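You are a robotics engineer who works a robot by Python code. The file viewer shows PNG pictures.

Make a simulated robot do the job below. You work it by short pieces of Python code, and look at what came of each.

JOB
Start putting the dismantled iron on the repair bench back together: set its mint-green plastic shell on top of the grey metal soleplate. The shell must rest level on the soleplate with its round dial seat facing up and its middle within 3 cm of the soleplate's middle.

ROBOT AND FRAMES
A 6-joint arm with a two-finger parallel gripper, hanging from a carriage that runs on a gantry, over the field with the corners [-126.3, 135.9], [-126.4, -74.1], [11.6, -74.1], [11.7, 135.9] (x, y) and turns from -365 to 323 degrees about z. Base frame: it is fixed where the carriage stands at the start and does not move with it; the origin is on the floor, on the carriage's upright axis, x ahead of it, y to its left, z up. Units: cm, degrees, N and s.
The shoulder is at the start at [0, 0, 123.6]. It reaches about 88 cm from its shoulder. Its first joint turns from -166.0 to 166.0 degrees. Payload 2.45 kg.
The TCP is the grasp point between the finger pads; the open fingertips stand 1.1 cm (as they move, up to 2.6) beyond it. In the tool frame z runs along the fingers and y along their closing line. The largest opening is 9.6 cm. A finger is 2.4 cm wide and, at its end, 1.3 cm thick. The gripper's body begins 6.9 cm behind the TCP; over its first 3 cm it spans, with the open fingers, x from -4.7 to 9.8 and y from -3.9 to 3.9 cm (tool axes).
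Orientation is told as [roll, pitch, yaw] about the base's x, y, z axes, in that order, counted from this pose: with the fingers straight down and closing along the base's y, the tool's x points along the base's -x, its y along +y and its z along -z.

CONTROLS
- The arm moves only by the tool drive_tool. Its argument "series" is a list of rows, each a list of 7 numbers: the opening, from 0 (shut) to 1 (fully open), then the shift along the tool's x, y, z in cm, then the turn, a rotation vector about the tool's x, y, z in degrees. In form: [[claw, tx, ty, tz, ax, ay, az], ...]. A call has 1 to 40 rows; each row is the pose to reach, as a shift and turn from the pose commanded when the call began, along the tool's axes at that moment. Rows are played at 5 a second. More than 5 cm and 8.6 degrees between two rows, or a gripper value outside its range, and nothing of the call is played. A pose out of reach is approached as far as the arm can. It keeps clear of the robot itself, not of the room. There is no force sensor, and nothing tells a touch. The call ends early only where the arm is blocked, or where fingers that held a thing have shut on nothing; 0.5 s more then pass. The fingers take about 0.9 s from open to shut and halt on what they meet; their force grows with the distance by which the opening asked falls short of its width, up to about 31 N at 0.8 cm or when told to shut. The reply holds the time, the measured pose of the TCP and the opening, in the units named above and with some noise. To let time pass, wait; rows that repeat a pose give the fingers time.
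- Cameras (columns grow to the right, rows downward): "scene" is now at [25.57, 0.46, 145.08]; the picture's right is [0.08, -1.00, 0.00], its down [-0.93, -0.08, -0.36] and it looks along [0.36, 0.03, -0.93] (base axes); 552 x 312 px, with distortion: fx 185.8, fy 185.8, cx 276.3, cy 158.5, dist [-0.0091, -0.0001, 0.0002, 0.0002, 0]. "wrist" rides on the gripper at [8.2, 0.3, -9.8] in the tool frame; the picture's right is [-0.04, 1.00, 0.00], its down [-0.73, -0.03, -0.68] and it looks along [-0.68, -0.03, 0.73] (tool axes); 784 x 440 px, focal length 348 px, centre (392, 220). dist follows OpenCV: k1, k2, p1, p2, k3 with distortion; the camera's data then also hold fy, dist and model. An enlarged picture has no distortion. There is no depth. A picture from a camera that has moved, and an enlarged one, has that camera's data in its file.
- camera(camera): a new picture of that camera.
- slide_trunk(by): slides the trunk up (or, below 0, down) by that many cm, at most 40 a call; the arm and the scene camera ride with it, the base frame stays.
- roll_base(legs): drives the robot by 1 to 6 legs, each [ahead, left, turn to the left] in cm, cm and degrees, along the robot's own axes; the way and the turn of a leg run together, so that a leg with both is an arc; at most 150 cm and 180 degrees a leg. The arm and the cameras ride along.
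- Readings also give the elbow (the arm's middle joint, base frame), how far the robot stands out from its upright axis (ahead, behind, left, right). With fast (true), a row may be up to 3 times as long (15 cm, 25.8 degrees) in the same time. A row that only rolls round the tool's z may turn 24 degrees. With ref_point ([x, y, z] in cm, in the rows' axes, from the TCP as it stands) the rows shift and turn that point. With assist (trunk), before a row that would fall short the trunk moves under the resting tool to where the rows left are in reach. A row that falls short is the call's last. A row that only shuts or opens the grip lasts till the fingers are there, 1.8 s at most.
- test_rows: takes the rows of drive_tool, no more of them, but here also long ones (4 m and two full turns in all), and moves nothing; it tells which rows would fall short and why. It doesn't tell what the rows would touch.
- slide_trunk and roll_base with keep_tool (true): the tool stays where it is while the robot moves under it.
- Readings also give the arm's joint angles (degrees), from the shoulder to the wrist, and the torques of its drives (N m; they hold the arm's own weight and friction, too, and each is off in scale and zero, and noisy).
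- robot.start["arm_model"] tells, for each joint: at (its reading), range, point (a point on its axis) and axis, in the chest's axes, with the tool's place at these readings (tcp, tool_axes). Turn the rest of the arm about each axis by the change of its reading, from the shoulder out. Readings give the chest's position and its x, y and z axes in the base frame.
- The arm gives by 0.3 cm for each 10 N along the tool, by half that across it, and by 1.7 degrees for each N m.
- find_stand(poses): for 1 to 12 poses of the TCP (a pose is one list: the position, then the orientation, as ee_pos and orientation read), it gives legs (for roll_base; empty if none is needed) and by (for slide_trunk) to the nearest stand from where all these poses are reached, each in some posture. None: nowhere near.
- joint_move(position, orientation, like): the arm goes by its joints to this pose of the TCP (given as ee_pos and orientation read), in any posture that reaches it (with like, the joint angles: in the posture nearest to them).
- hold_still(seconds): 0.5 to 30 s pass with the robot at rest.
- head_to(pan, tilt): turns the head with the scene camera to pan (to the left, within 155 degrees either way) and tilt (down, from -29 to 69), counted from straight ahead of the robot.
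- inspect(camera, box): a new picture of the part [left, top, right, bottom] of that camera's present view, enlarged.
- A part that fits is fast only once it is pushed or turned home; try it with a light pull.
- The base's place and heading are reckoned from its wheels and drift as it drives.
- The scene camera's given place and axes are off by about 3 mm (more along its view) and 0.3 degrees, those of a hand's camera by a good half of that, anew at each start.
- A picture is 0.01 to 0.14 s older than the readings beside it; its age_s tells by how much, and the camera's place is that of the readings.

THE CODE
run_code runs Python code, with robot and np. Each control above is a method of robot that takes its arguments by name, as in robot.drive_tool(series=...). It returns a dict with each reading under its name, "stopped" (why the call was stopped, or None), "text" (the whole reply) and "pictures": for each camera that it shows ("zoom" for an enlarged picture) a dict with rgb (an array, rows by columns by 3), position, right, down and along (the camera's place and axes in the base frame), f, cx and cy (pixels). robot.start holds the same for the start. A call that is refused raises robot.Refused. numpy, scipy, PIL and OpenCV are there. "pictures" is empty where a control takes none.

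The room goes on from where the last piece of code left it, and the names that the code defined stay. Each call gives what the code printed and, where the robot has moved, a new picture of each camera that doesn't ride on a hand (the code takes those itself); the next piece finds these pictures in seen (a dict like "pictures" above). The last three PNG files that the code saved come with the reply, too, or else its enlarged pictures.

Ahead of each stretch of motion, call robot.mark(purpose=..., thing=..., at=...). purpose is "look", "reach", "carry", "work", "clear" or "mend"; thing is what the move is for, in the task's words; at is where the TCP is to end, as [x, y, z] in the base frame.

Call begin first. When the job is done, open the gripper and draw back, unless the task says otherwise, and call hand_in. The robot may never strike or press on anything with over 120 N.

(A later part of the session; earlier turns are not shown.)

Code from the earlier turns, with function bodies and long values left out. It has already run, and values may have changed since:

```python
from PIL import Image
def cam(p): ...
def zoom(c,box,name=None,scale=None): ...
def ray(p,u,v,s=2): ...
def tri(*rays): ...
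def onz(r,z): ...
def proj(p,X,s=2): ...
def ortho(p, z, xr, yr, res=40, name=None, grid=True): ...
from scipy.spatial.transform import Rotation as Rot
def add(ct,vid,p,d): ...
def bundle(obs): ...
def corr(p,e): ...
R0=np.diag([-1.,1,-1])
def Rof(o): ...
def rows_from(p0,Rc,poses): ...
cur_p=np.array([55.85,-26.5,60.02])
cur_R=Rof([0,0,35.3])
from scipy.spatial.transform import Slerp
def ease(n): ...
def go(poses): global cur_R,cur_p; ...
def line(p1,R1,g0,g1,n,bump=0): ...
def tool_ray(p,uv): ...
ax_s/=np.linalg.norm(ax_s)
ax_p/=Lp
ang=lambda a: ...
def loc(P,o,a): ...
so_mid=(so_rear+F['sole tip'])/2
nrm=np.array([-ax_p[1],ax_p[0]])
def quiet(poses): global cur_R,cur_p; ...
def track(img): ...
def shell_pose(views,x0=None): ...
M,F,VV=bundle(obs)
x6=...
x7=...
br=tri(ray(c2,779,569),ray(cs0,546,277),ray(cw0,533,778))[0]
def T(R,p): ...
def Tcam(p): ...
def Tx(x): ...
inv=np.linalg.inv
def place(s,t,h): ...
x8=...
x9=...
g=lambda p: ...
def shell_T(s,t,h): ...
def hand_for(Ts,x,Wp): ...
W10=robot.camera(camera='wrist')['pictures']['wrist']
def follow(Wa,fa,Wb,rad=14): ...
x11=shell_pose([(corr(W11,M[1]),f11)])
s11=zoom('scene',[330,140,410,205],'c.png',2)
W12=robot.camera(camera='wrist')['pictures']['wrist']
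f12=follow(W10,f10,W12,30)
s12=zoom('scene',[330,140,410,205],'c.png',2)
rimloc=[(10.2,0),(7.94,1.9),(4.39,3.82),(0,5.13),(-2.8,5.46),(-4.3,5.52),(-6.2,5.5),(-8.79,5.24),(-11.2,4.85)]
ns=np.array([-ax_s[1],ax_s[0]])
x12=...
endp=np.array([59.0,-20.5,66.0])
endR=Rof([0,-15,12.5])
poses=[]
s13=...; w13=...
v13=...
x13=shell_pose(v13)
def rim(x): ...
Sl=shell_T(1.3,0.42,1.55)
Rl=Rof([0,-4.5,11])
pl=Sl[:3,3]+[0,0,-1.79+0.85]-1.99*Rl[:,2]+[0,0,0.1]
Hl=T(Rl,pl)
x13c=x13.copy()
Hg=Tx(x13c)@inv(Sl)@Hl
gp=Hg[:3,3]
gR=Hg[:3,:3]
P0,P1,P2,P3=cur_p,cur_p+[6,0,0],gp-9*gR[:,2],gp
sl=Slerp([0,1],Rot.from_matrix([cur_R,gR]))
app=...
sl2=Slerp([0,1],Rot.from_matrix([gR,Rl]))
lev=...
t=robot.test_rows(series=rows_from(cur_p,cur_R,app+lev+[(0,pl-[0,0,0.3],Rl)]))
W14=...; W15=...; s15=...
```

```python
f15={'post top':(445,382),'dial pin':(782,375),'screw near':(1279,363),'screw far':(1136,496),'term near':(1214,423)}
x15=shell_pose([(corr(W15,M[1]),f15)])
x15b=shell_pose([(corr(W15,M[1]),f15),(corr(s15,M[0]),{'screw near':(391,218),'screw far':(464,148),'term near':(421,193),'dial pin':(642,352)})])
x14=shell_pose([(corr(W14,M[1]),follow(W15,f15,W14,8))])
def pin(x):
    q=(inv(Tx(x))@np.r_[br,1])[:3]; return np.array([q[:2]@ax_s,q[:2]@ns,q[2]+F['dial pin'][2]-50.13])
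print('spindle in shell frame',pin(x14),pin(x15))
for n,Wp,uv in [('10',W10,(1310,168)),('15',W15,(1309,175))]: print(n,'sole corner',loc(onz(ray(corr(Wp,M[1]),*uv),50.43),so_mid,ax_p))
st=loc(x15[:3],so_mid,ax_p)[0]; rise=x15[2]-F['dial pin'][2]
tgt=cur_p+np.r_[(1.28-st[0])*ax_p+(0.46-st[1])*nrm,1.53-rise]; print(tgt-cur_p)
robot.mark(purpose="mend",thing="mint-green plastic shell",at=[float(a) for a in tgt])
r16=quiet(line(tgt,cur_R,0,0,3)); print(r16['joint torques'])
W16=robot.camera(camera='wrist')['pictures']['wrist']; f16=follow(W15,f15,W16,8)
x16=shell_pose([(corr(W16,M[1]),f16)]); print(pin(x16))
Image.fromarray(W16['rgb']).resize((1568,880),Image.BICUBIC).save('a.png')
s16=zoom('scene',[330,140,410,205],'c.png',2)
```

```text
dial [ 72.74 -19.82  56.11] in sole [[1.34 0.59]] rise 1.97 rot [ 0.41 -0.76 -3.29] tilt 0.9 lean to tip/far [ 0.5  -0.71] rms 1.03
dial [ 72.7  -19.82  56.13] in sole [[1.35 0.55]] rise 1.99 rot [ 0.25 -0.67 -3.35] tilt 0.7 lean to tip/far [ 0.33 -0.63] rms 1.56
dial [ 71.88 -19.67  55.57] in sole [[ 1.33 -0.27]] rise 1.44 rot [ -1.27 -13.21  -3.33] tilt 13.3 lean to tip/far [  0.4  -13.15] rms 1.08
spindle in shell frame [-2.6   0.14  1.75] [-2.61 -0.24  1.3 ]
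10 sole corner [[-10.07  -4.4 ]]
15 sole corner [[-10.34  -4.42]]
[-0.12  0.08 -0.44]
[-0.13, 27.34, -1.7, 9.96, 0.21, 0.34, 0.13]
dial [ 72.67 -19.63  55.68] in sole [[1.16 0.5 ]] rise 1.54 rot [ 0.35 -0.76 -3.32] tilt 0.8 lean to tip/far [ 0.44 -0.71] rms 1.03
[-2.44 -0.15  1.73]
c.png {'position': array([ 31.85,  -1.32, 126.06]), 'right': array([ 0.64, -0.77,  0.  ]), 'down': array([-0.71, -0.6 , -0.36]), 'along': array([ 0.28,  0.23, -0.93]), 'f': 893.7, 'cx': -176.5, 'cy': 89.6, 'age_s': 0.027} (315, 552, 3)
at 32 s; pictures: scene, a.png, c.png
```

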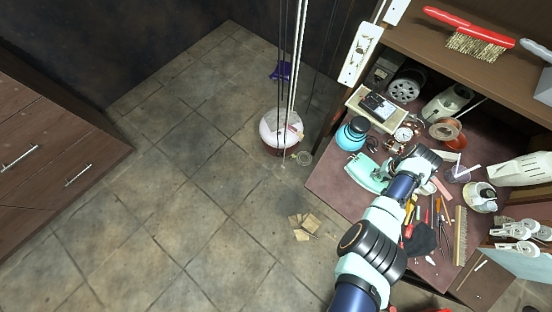

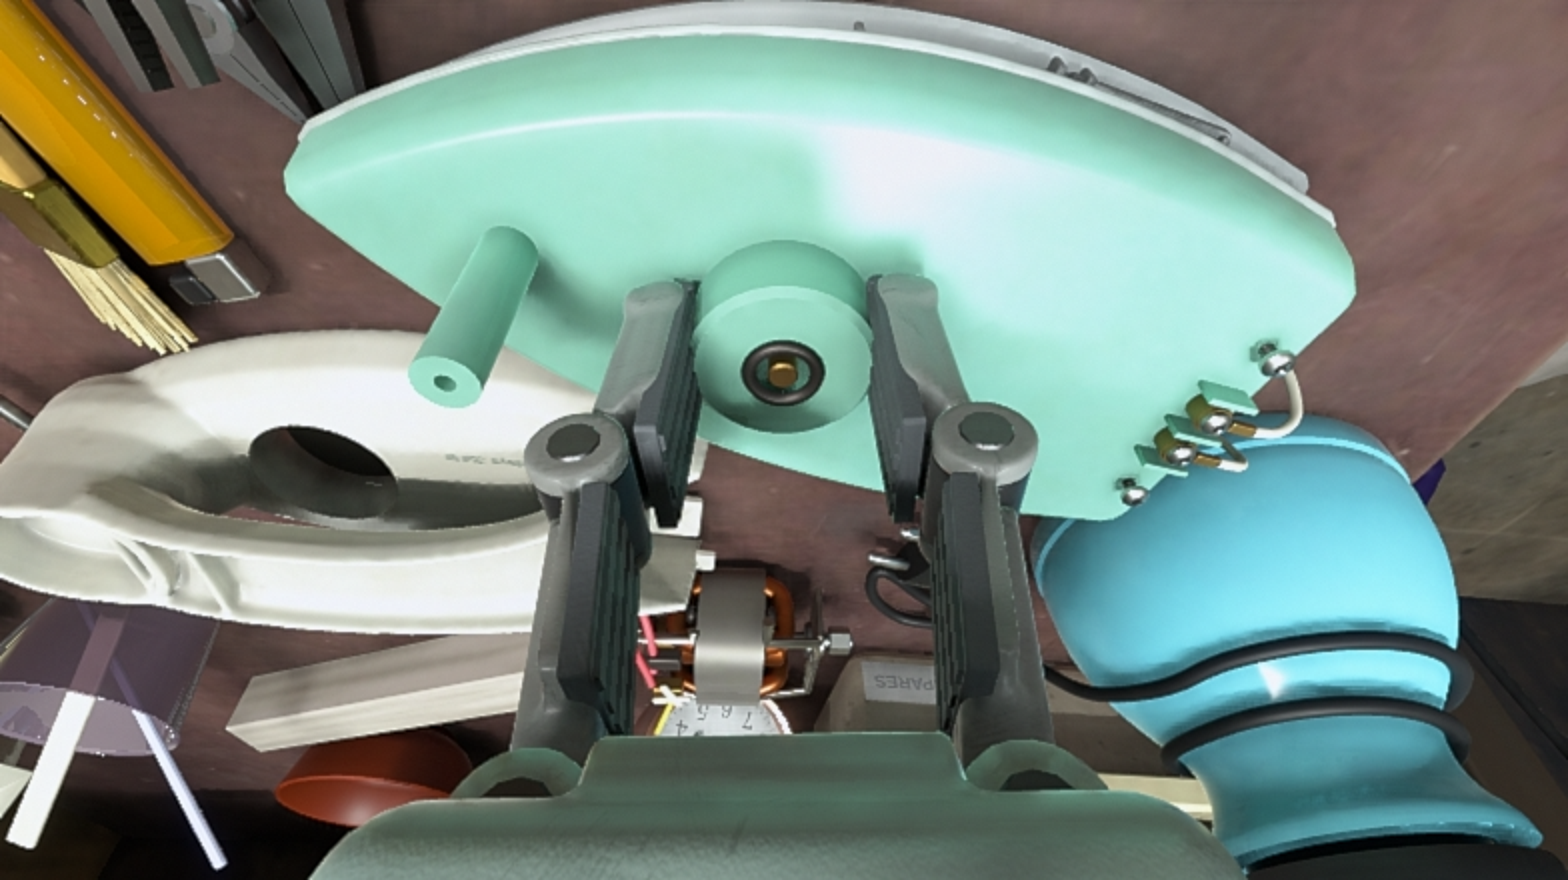

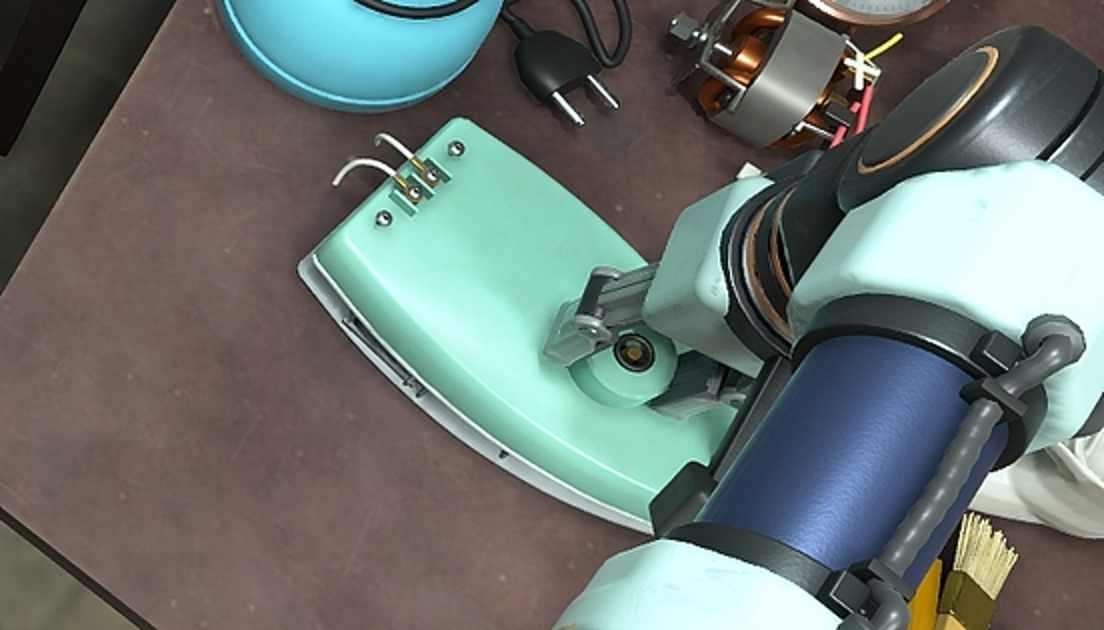

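```python
tgt=cur_p+np.r_[-0.06*nrm+0.06*ax_p,-0.04]
robot.mark(purpose="clear",thing="mint-green plastic shell",at=[float(a) for a in tgt])
r17=quiet([(0.0,tgt,cur_R),(0.35,tgt,cur_R),(0.39,tgt,cur_R),(0.43,tgt,cur_R),(0.5,tgt,cur_R)]); print(r17['gripper_width'],r17['time'])
W17=robot.camera(camera='wrist')['pictures']['wrist']; f17=follow(W15,f15,W17,15); print(f17)
x17=shell_pose([(corr(W17,M[1]),f17)]); print(pin(x17))
Image.fromarray(W17['rgb']).resize((1568,880),Image.BICUBIC).save('a.png')
w17=zoom('wrist',[270,100,520,230],'b.png',1)
s17=zoom('scene',[330,140,410,205],'c.png',2)
```

```text
4.79 33.1
{'post top': (np.float64(439.4), np.float64(387.6)), 'dial pin': (np.float64(790.8), np.float64(392.6)), 'screw near': (np.float64(1275.4), np.float64(359.8)), 'screw far': (np.float64(1134.8), np.float64(490.0)), 'term near': (np.float64(1212.0), np.float64(419.0))}
dial [ 72.23 -19.64  55.93] in sole [[1.24 0.06]] rise 1.79 rot [-2.82 -2.53 -4.72] tilt 3.8 lean to tip/far [-2.51 -2.83] rms 4.84
[-2.65  0.13  1.6 ]
b.png {'position': array([ 63.39, -21.18,  65.75]), 'right': array([-0.15,  0.99,  0.  ]), 'down': array([0.67, 0.1 , 0.73]), 'along': array([ 0.73,  0.11, -0.68]), 'f': 1091.1, 'cx': 382.6, 'cy': 392.5, 'age_s': 0.028} (440, 784, 3)
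c.png {'position': array([ 31.85,  -1.32, 126.06]), 'right': array([ 0.64, -0.77,  0.  ]), 'down': array([-0.71, -0.6 , -0.36]), 'along': array([ 0.28,  0.23, -0.93]), 'f': 893.7, 'cx': -176.5, 'cy': 89.6, 'age_s': 0.024} (315, 552, 3)
at 33 s; pictures: scene, a.png, b.png, c.png
```

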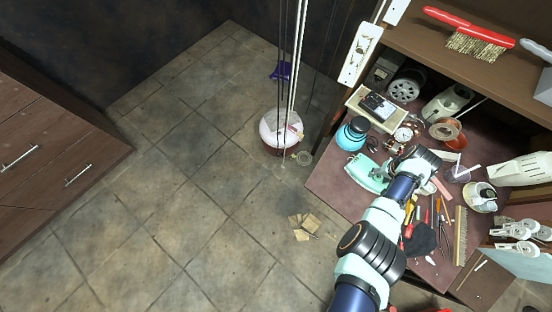

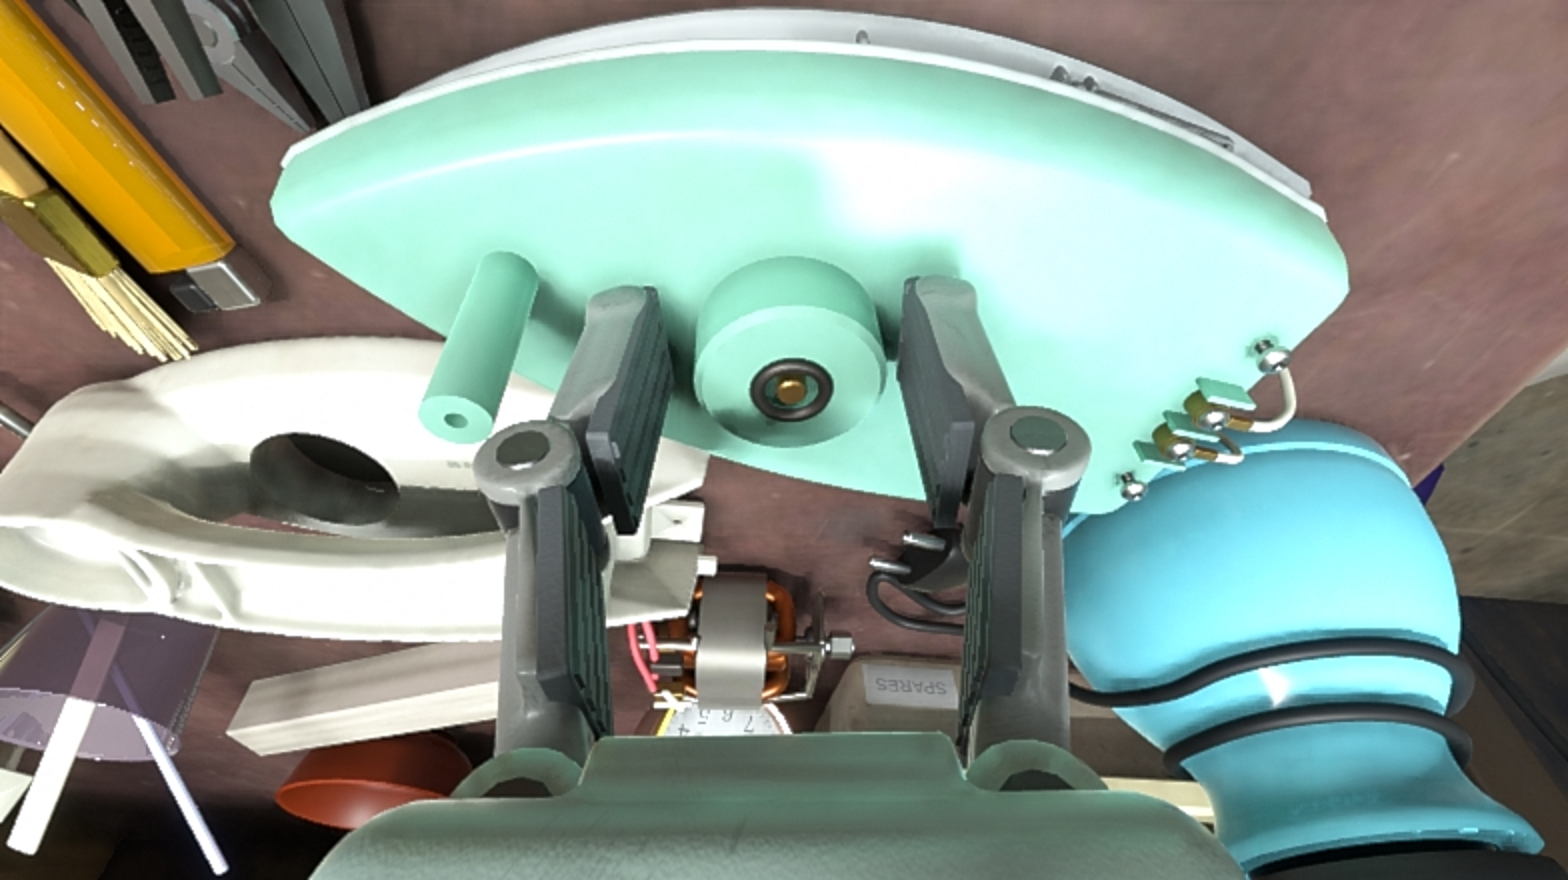

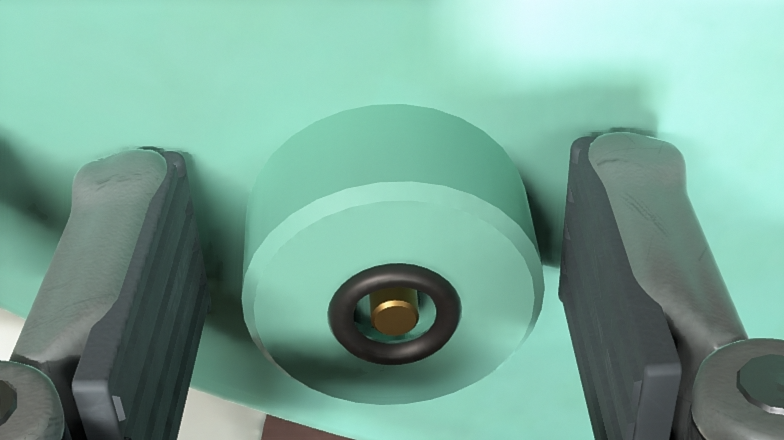

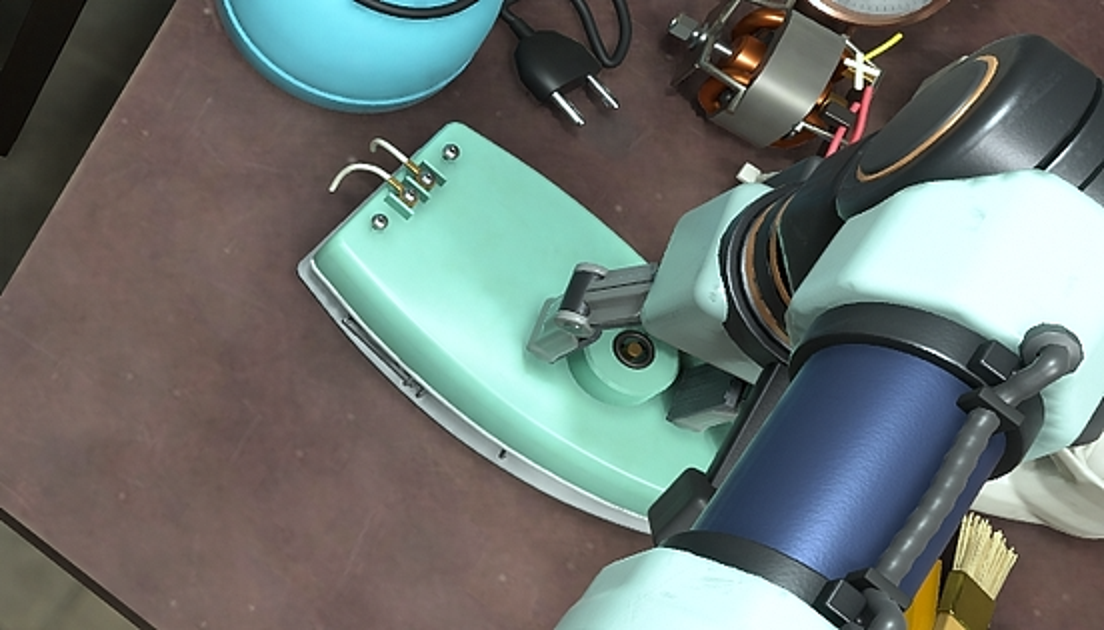

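```python
f17['post top']=(453,420)
x17=shell_pose([(corr(W17,M[1]),f17)]); print(pin(x17))
tgt=cur_p+[-0.05,0,1.2]
robot.mark(purpose="clear",thing="mint-green plastic shell",at=[float(a) for a in tgt])
r18=quiet(line(tgt,cur_R,0.5,0.5,4)); print(r18['ee_pos'],r18['time'])
W18=robot.camera(camera='wrist')['pictures']['wrist']; f18=follow(W17,f17,W18,15); print(f18)
x18=shell_pose([(corr(W18,M[1]),f18)]); print(pin(x18))
Image.fromarray(W18['rgb']).resize((1568,880),Image.BICUBIC).save('a.png')
s18=zoom('scene',[330,140,410,205],'c.png',2)
```

```text
dial [ 72.61 -19.57  55.84] in sole [[1.11 0.43]] rise 1.7 rot [-2.81  0.18 -3.34] tilt 2.8 lean to tip/far [-2.8  -0.18] rms 1.03
[-2.53 -0.06  1.7 ]
[72.21, -19.83, 57.87] 34.4
Traceback (most recent call last):
  File "code34", line 6, in <module>
    W18=robot.camera(camera='wrist')['pictures']['wrist']; f18=follow(W17,f17,W18,15); print(f18)
                                                               ~~~~~~^^^^^^^^^^^^^^^^
  File "code26", line 8, in follow
    m=cv2.matchTemplate(gb[v-h-rad:v+h+rad+1,u-h-rad:u+h+rad+1],ga[v-h:v+h+1,u-h:u+h+1],cv2.TM_CCOEFF_NORMED); m=cv2.resize(m,None,fx=5,fy=5,interpolation=cv2.INTER_CUBIC)
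                        ~~^^^^^^^^^^^^^^^^^^^^^^^^^^^^^^^^^^^^^
TypeError: slice indices must be integers or None or have an __index__ method
at 34 s; pictures: scene
```

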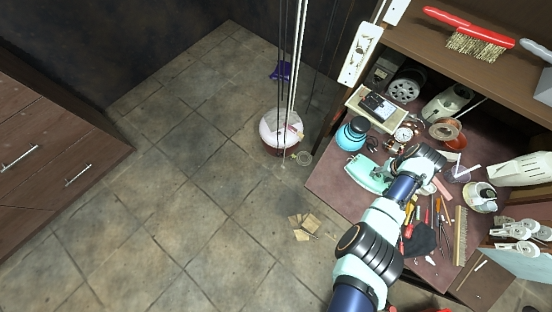

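```python
W18=robot.camera(camera='wrist')['pictures']['wrist']
Image.fromarray(W18['rgb']).resize((1568,880),Image.BICUBIC).save('a.png')
s18=zoom('scene',[330,140,410,205],'c.png',2)
```

```text
c.png {'position': array([ 31.86,  -1.33, 126.06]), 'right': array([ 0.64, -0.77,  0.  ]), 'down': array([-0.71, -0.6 , -0.36]), 'along': array([ 0.28,  0.23, -0.93]), 'f': 893.7, 'cx': -176.5, 'cy': 89.6, 'age_s': 0.037} (315, 552, 3)
at 34 s; pictures: a.png, c.png
```

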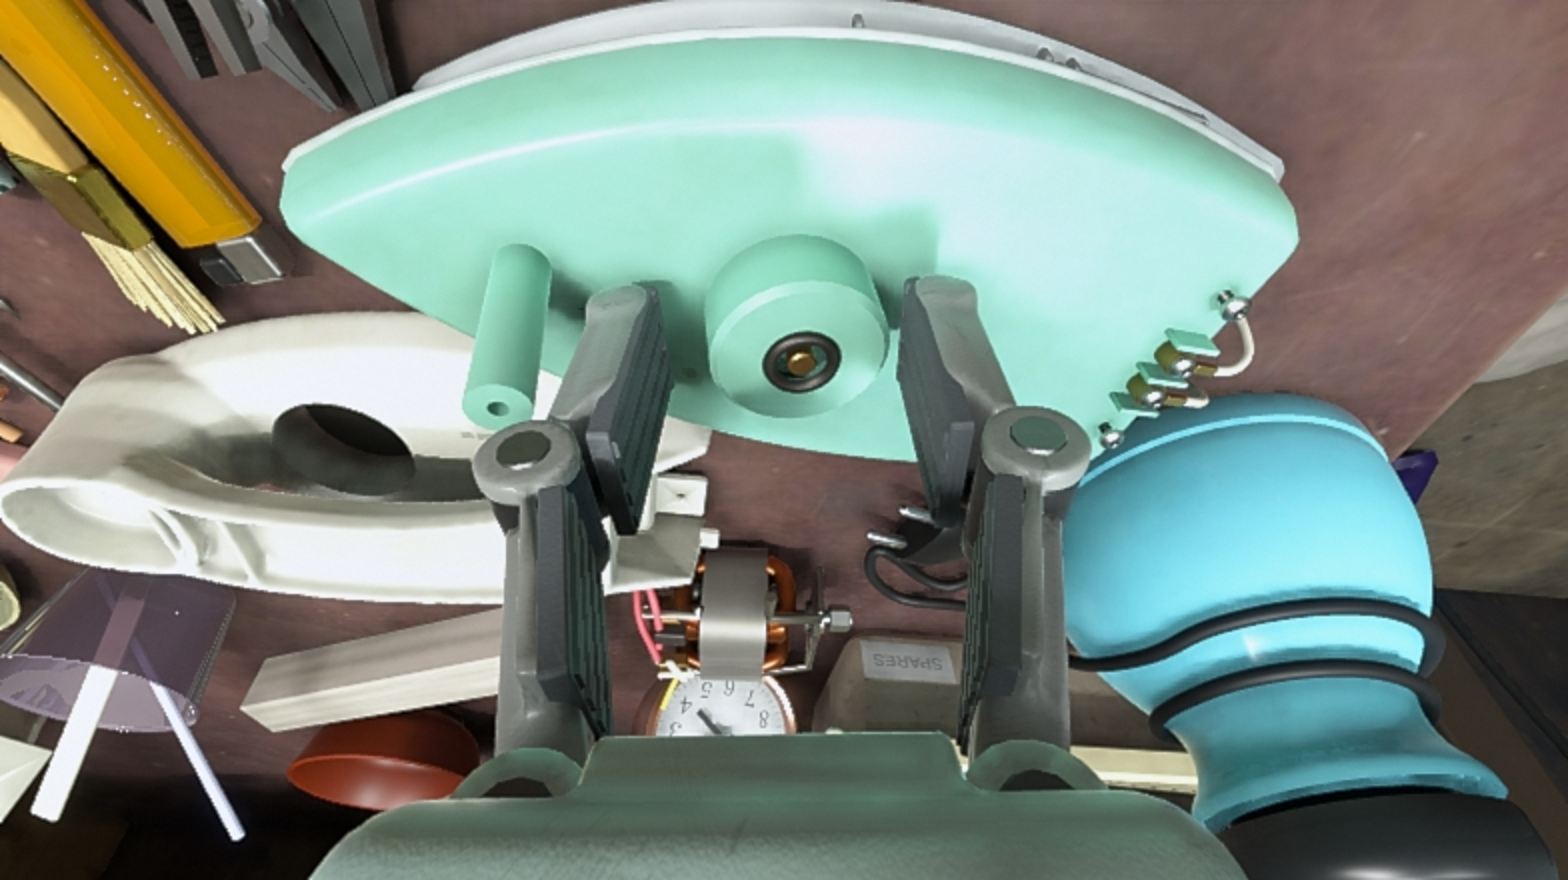

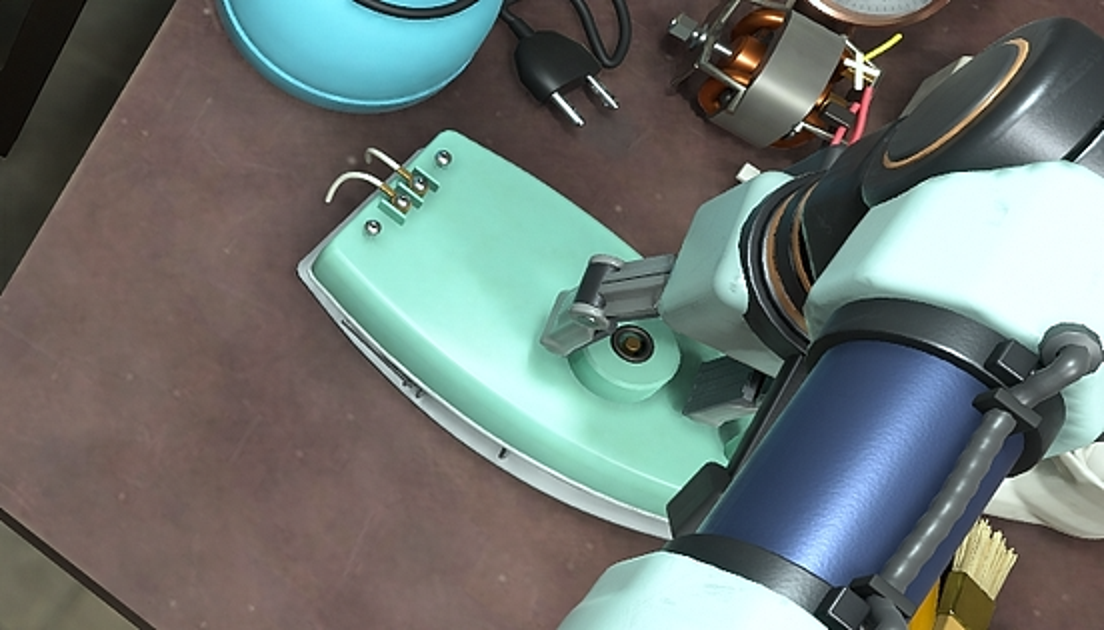

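```python
f18={'post top':(498,408),'dial pin':(801,363),'screw near':(1238,307),'screw far':(1112,439),'term near':(1182,366)}
x18=shell_pose([(corr(W18,M[1]),f18),(corr(s18,M[0]),{'screw near':(373,228),'screw far':(445,158),'term near':(402,203),'dial pin':(632,343)})]); print(pin(x18)); rim(x18)
# scene-only positions of the dial pin for the two releases
for n,sp,uv,h in [('rolled try',s11,(630,359),1.47),('this try',s16,(633,352),1.54),('after open',s17,(634,350),1.70)]:
    print(n,loc(onz(ray(corr(sp,M[0]),*uv),F['dial pin'][2]+h),so_mid,ax_p))
# screw axis between poses
for n,a,b in [('16-18',x16,x18),('11-13',x11,x14),('6-7',x6,x7)]:
    Dm=Tx(b)@inv(Tx(a)); rv=Rot.from_matrix(Dm[:3,:3]).as_rotvec(); k=rv/np.linalg.norm(rv)
    c=br+np.linalg.lstsq(np.eye(3)-Dm[:3,:3],Dm[:3,:3]@br+Dm[:3,3]-br,rcond=1e-4)[0]
    print(n,np.degrees(rv),loc(c,so_mid,ax_p),c[2]-50.13)
```

```text
dial [ 72.64 -19.35  56.1 ] in sole [[0.89 0.43]] rise 1.97 rot [-7.96  0.57 -2.96] tilt 8.0 lean to tip/far [-7.94 -0.46] rms 1.31
[-2.54 -0.05  1.65]
[[11.55  9.34  5.86  1.53 -1.23 -2.72 -4.6  -7.17 -9.56]
 [ 0.62 -1.31 -3.29 -4.67 -5.05 -5.13 -5.14 -4.92 -4.57]
 [ 3.42  3.1   2.59  1.98  1.59  1.38  1.11  0.76  0.43]]
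[[11.55  9.28  5.73  1.36 -1.42 -2.91 -4.79 -7.35 -9.73]
 [ 0.62  2.49  4.35  5.59  5.87  5.91  5.86  5.56  5.13]
 [ 3.42  3.12  2.64  2.04  1.65  1.44  1.18  0.82  0.48]]
rolled try [[1.28 0.16]]
this try [[1.18 0.44]]
after open [[1.13 0.44]]
16-18 [-8.27  1.57  0.3 ] [[-1.87  0.4 ]] 3.924151488406686
11-13 [ -2.05 -12.68   0.28] [[-1.3   0.12]] 3.3969398118921887
6-7 [-8.71  2.15  2.71] [[-1.59  0.6 ]] 4.002053927901599
at 34 s; pictures: none, as the robot has not moved
```

```python
print(W16['position'],W17['position'])
D=Tx(x18)@inv(Tx(x16))@Tcam(W16)@inv(Tcam(W18))
G=D@T(cur_R,cur_p); gp=G[:3,3]+[0,0,0.0]; gR=G[:3,:3]
print(gp-cur_p,Rot.from_matrix(gR@R0).as_euler('xyz',degrees=True))
robot.mark(purpose="mend",thing="mint-green plastic shell",at=[float(a) for a in gp])
r19=quiet(line(gp,gR,0.5,0.5,3)+[(0.0,gp,gR)]); print(r19['gripper_width'],r19['joint torques'])
W19=robot.camera(camera='wrist')['pictures']['wrist']; f19=follow(W15,f15,W19,12); print(f19)
x19=shell_pose([(corr(W19,M[1]),f19)]); print(pin(x19))
dev=max(np.abs(np.array(f19[k])-f15[k]).max() for k in f15); print(dev)
if 3.3<r19['gripper_width']<3.9 and dev<20:
    HC=inv(T(Rl,pl+[0,0,0.35]))@Tcam(W15)
    H=hand_for(shell_T(1.64,0.46,1.95),x19,W19); hp=H[:3,3]; hR=H[:3,:3]
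    print(hp,Rot.from_matrix(hR@R0).as_euler('xyz',degrees=True))
    sl2=Slerp([0,1],Rot.from_matrix([gR,hR]))
    lev=[(0,gp+(hp-gp)*a+[0,0,z],sl2(a).as_matrix()) for a,z in [(0.1,0.25),(0.4,0.45),(0.78,0.45),(1,0.25),(1,0)]]
    robot.mark(purpose="mend",thing="mint-green plastic shell",at=[float(a) for a in hp-[0,0,0.4]])
    r20=quiet(lev); print(r20['joint torques'])
    W20=robot.camera(camera='wrist')['pictures']['wrist']; f20=follow(W15,f15,W20,12)
    x20=shell_pose([(corr(W20,M[1]),f20)]); print(pin(x20))
    Image.fromarray(W20['rgb']).resize((1568,880),Image.BICUBIC).save('a.png')
else: Image.fromarray(W19['rgb']).resize((1568,880),Image.BICUBIC).save('a.png')
s20=zoom('scene',[330,140,410,205],'c.png',2)
```

```text
[ 63.55 -21.05  65.93] [ 63.39 -21.18  65.75]
[ 0.26  0.61 -0.67] [-7.9  -1.31 11.59]
3.45 [-0.57, 27.36, -1.79, 8.78, -0.16, 0.38, 0.15]
{'post top': (np.float64(448.2), np.float64(380.0)), 'dial pin': (np.float64(781.2), np.float64(374.2)), 'screw near': (np.float64(1276.2), np.float64(364.6)), 'screw far': (np.float64(1133.6), np.float64(495.6)), 'term near': (np.float64(1210.8), np.float64(424.2))}
dial [ 72.77 -19.19  56.11] in sole [[0.72 0.53]] rise 1.98 rot [-7.53  1.02 -2.93] tilt 7.6 lean to tip/far [-7.58  0.04] rms 1.11
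[-2.35 -0.13  1.6 ]
3.2000000000000455
[ 72.15 -20.04  57.28] [-0.83 -4.42 10.63]
[-0.71, 28.09, -2.05, 10.37, 0.07, 0.34, 0.2]
dial [ 72.5  -20.12  56.02] in sole [[1.67 0.4 ]] rise 1.88 rot [-0.36 -0.42 -3.41] tilt 0.6 lean to tip/far [-0.3  -0.46] rms 1.03
[-2.98 -0.04  1.42]
c.png {'position': array([ 31.85,  -1.33, 126.06]), 'right': array([ 0.64, -0.77,  0.  ]), 'down': array([-0.71, -0.6 , -0.36]), 'along': array([ 0.28,  0.23, -0.93]), 'f': 893.7, 'cx': -176.5, 'cy': 89.6, 'age_s': 0.047} (315, 552, 3)
at 37 s; pictures: scene, a.png, c.png
```

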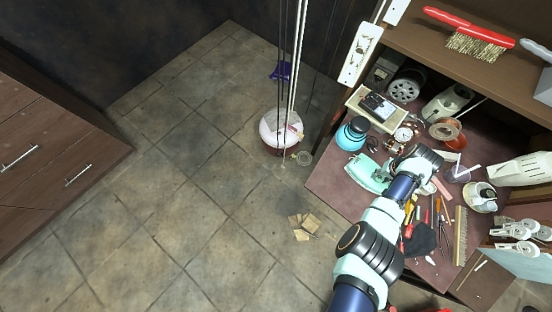

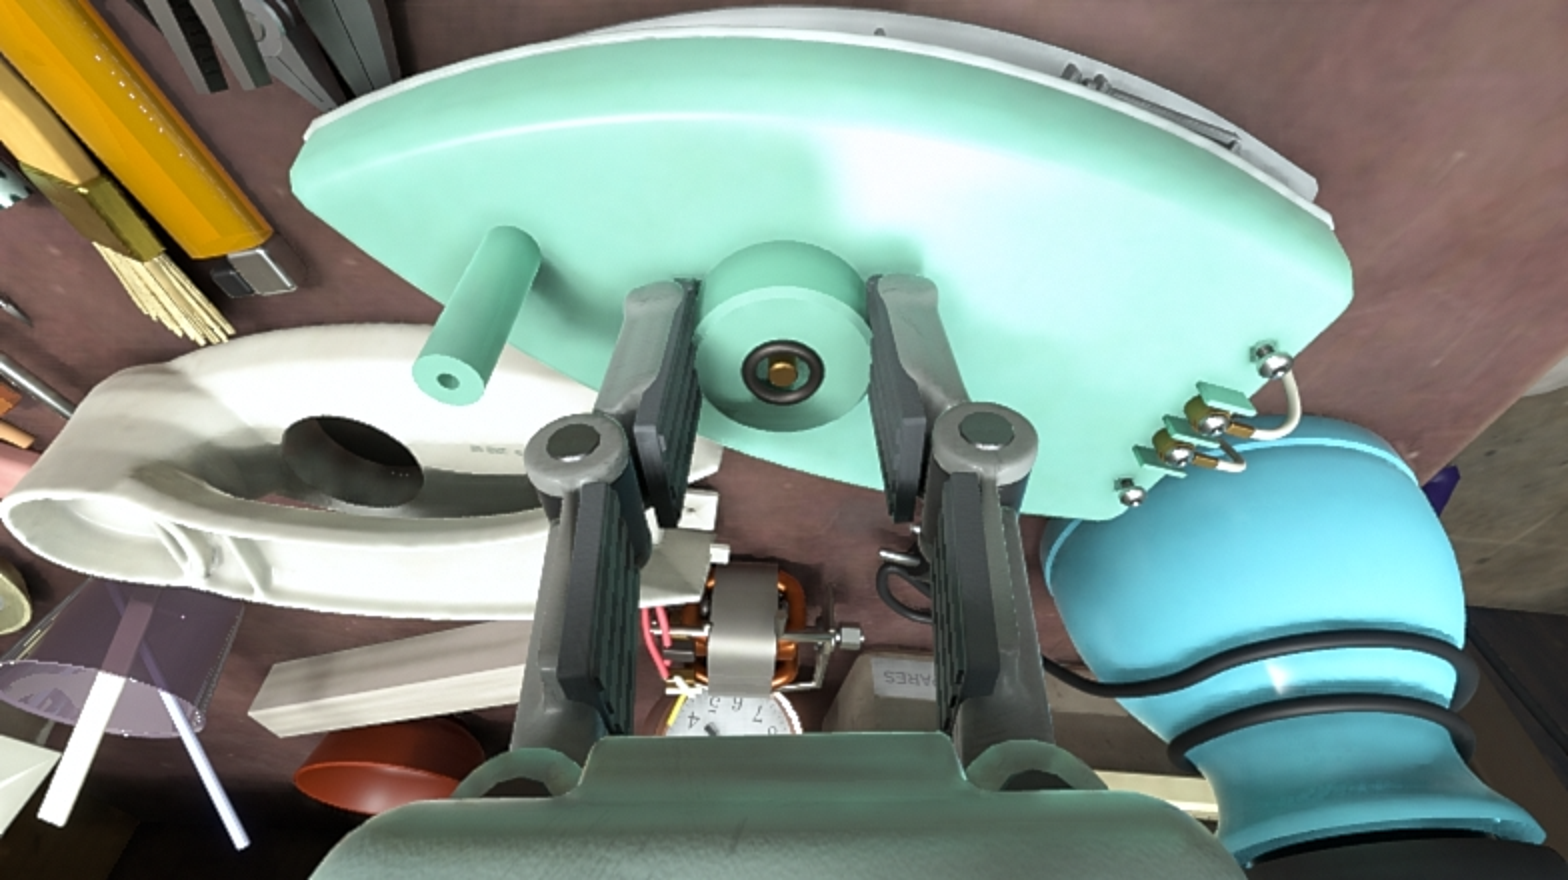

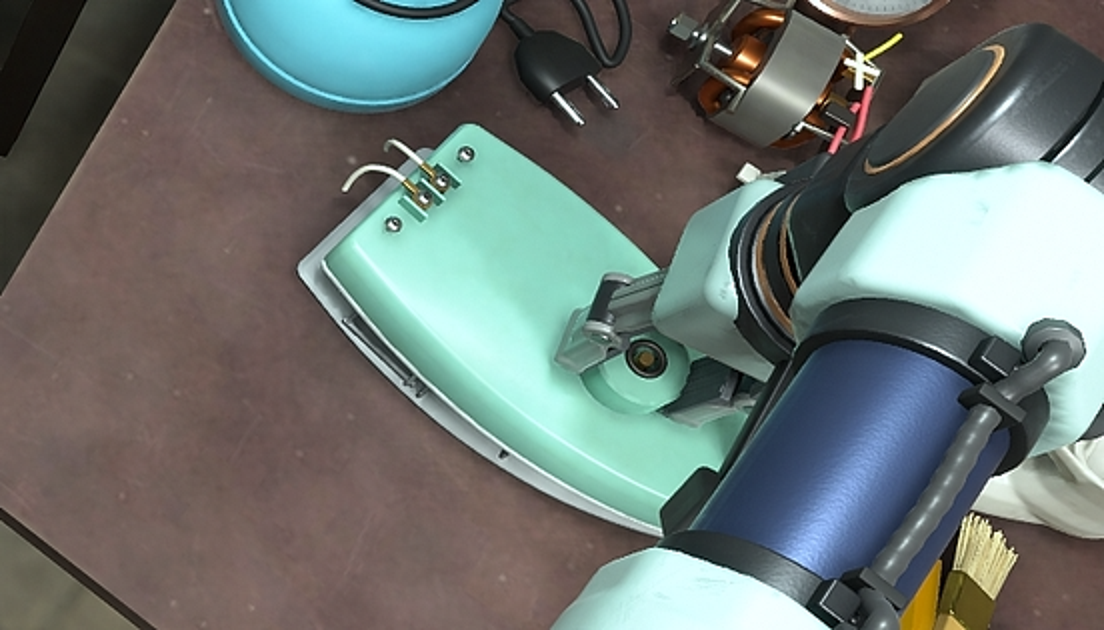

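```python
print(loc(onz(ray(corr(s20,M[0]),646,358),F['dial pin'][2]+1.88),so_mid,ax_p))
tgt=cur_p+np.r_[0.02*nrm,-0.37]
robot.mark(purpose="mend",thing="mint-green plastic shell",at=[float(a) for a in tgt])
r21=quiet(line(tgt,cur_R,0,0,3)); print(r21['joint torques'])
W21=robot.camera(camera='wrist')['pictures']['wrist']; f21=follow(W15,f15,W21,8)
x21=shell_pose([(corr(W21,M[1]),f21)]); print(pin(x21))
s21=zoom('scene',[330,140,410,205],'c.png',2)
fs16={'screw near':(384,218),'screw far':(457,148),'dial':(633,352)}
fs21=follow(s16,fs16,s21,8); print(fs21)
for k,kk in [('screw near','screw near'),('screw far','screw far'),('dial','dial pin')]:
    print(k,loc(onz(ray(corr(s16,M[0]),*fs16[k]),F[kk][2]+1.54),so_mid,ax_p),loc(onz(ray(corr(s21,M[0]),*fs21[k]),F[kk][2]+x21[2]-F['dial pin'][2]),so_mid,ax_p))
```

```text
[[1.64 0.42]]
[-0.43, 28.05, -1.85, 9.15, 0.19, 0.54, 0.13]
dial [ 72.56 -20.01  55.68] in sole [[1.56 0.45]] rise 1.54 rot [-0.21 -0.41 -3.43] tilt 0.5 lean to tip/far [-0.16 -0.43] rms 1.03
[-2.86 -0.09  1.76]
c.png {'position': array([ 31.84,  -1.33, 126.06]), 'right': array([ 0.64, -0.77, -0.  ]), 'down': array([-0.71, -0.6 , -0.36]), 'along': array([ 0.28,  0.23, -0.93]), 'f': 893.7, 'cx': -176.5, 'cy': 89.6, 'age_s': 0.045} (315, 552, 3)
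{'screw near': (np.float64(389.6), np.float64(225.6)), 'screw far': (np.float64(462.6), np.float64(155.6)), 'dial': (np.float64(640.2), np.float64(359.6))}
screw near [[-9.28 -1.97]] [[-8.89 -2.07]]
screw far [[-9.29  2.91]] [[-8.89  2.79]]
dial [[1.18 0.44]] [[1.59 0.38]]
at 38 s; pictures: scene, c.png
```

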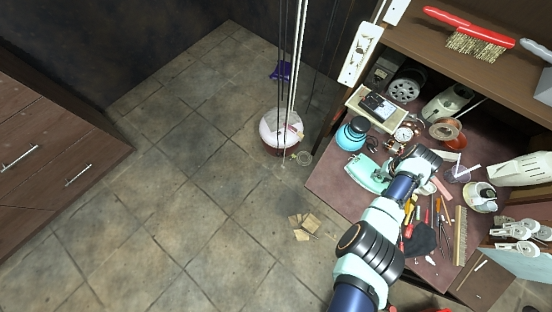

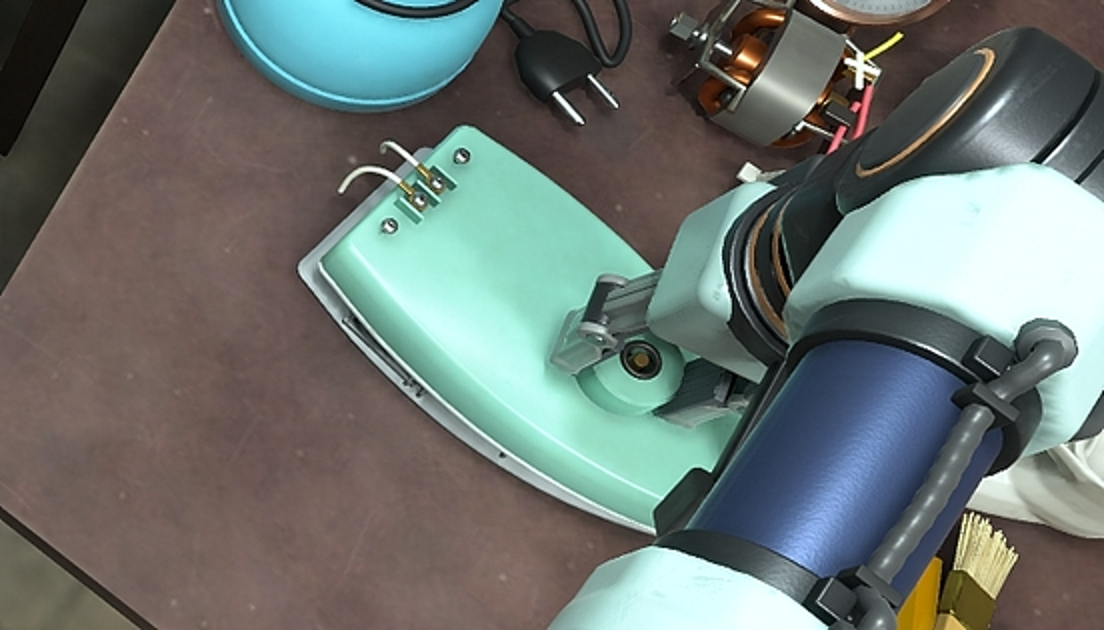

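```python
p=cur_p.copy()
robot.mark(purpose="clear",thing="mint-green plastic shell",at=[float(a) for a in p+[0,0,1.3]])
r22=quiet([(0.35,p,cur_R),(0.39,p,cur_R),(0.43,p,cur_R),(0.5,p+[0,0,0.15],cur_R),(0.5,p+[0,0,0.55],cur_R),(0.5,p+[0,0,1.05],cur_R),(0.5,p+[0,0,1.3],cur_R)]); print(r22['gripper_width'],r22['time'])
W22=robot.camera(camera='wrist')['pictures']['wrist']
Image.fromarray(W22['rgb']).resize((1568,880),Image.BICUBIC).save('a.png')
s22=zoom('scene',[330,140,410,205],'c.png',2)
print(follow(s16,fs16,s22,12))
```

```text
4.81 40.7
c.png {'position': array([ 31.85,  -1.32, 126.06]), 'right': array([ 0.64, -0.77,  0.  ]), 'down': array([-0.71, -0.6 , -0.36]), 'along': array([ 0.28,  0.23, -0.93]), 'f': 893.7, 'cx': -176.5, 'cy': 89.6, 'age_s': 0.039} (315, 552, 3)
{'screw near': (np.float64(390.4), np.float64(224.8)), 'screw far': (np.float64(462.6), np.float64(155.6)), 'dial': (np.float64(640.6), np.float64(359.6))}
at 41 s; pictures: scene, a.png, c.png
```

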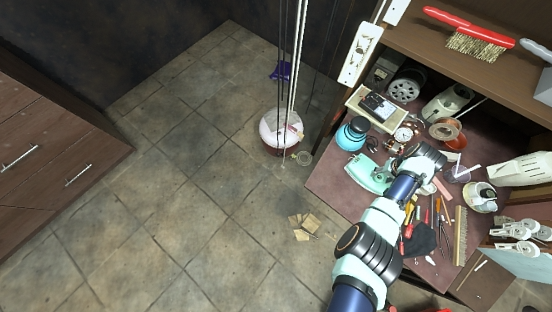

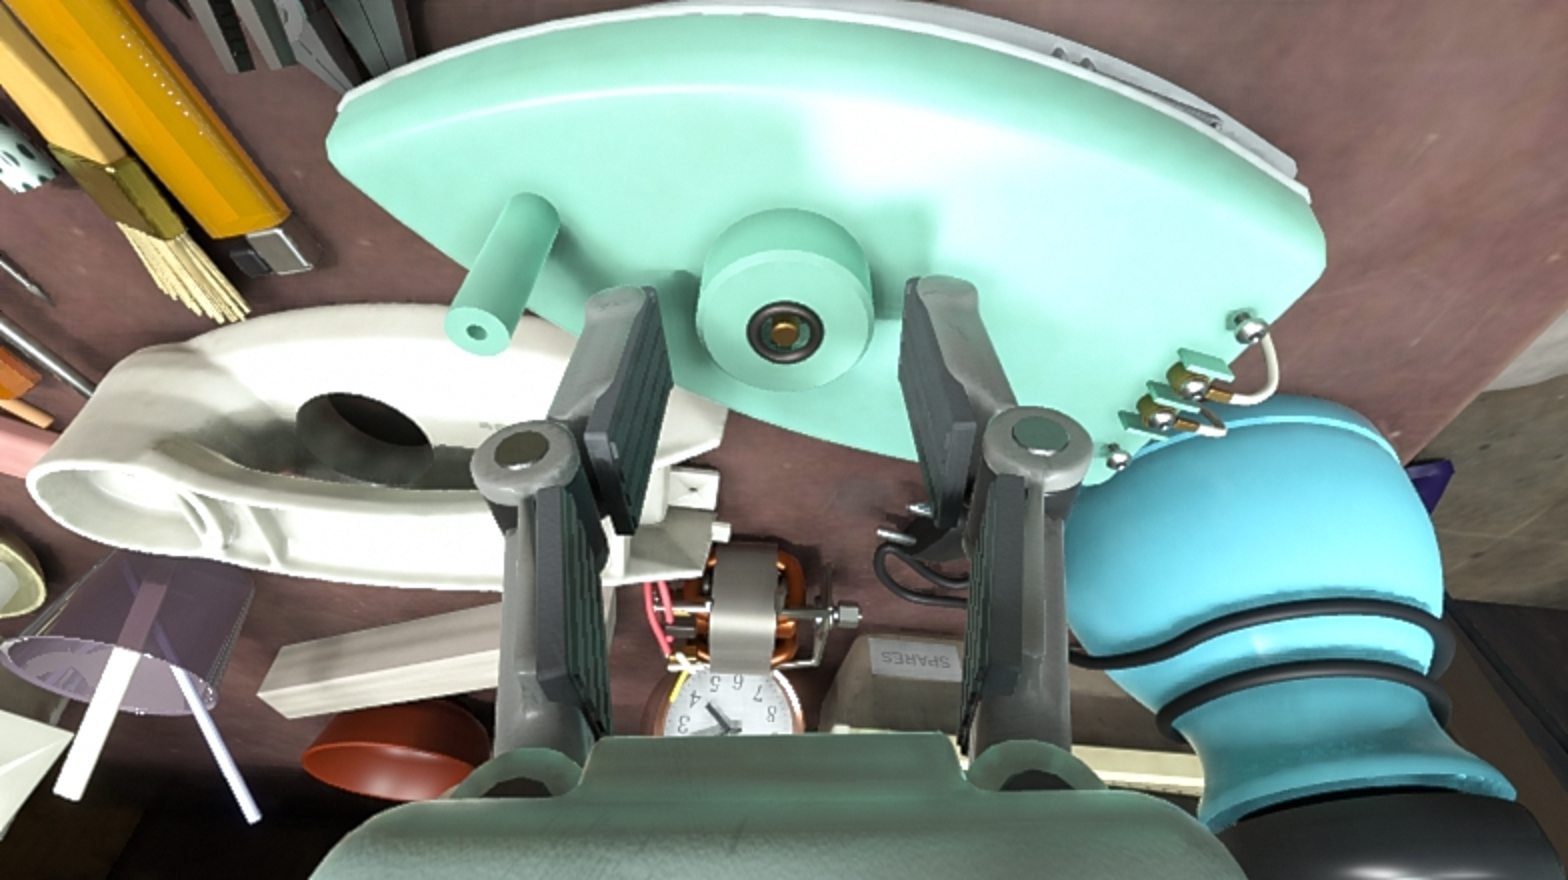

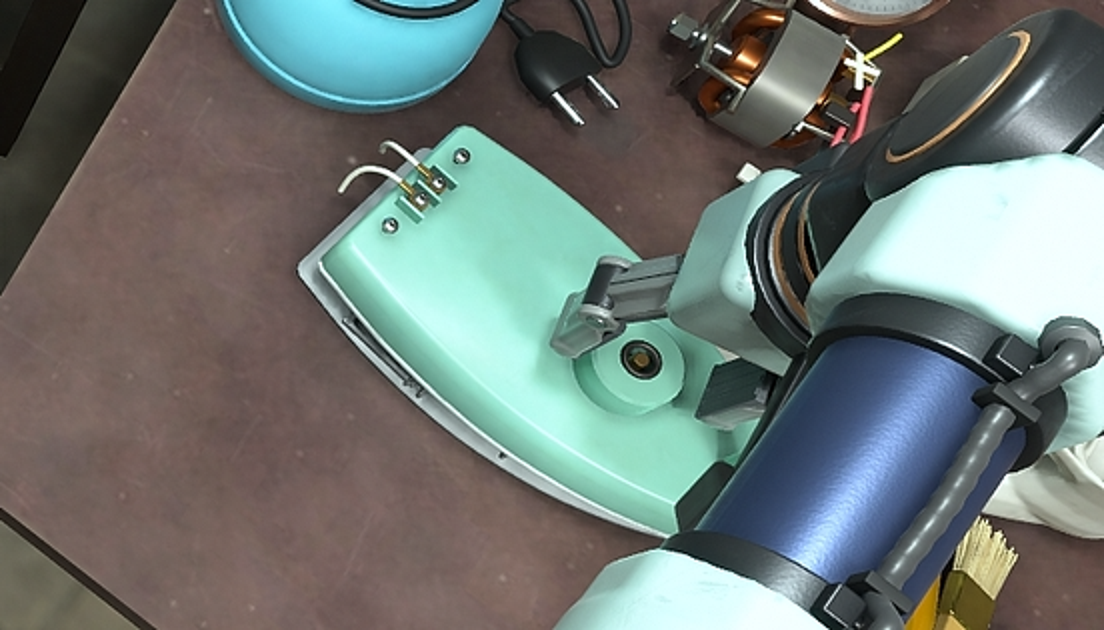

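```python
endp=np.array([59.0,-22.0,66.0]); endR=Rof([0,-15,11])
sl=Slerp([0,1],Rot.from_matrix([cur_R,endR]))
poses=[]
for gq,a,z in [(0.5,0.0,0.6),(0.5,0.01,2.2),(0.5,0.07,4.2),(0.58,0.2,5.9),(0.72,0.4,7.0),(0.86,0.62,7.6),(1,0.83,7.8),(1,0.95,7.8),(1,1,7.8)]:
    p=cur_p+(endp-cur_p)*a; p[2]=cur_p[2]+z
    poses.append((gq,p,sl(a).as_matrix()))
t=robot.test_rows(series=rows_from(cur_p,cur_R,poses)); print(t['text'])
if 'every row' in t['text']:
    robot.mark(purpose="clear",thing="mint-green plastic shell",at=[float(a) for a in poses[-1][1]])
    r23=quiet(poses); print(r23['stopped'],r23['ee_pos'],r23['gripper_width'],r23['time'])
    w23=zoom('wrist',[240,85,560,265],'b.png',2)
    s23=zoom('scene',[330,140,410,205],'c.png',2)
    print(follow(s16,fs16,s23,12))
```

```text
every row is in reach
None [59.09, -22.08, 66.04] 9.59 43.0
b.png {'position': array([ 48.62, -23.72,  73.27]), 'right': array([-0.16,  0.99,  0.01]), 'down': array([0.53, 0.07, 0.85]), 'along': array([ 0.84,  0.14, -0.53]), 'f': 850.5, 'cx': 372.4, 'cy': 330.0, 'age_s': 0.022} (440, 784, 3)
c.png {'position': array([ 31.84,  -1.32, 126.06]), 'right': array([ 0.64, -0.77, -0.  ]), 'down': array([-0.71, -0.6 , -0.36]), 'along': array([ 0.28,  0.23, -0.93]), 'f': 893.7, 'cx': -176.5, 'cy': 89.6, 'age_s': 0.017} (315, 552, 3)
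{'screw near': (np.float64(390.8), np.float64(224.0)), 'screw far': (np.float64(463.0), np.float64(154.8)), 'dial': (np.float64(640.6), np.float64(358.4))}
at 43 s; pictures: scene, b.png, c.png
```

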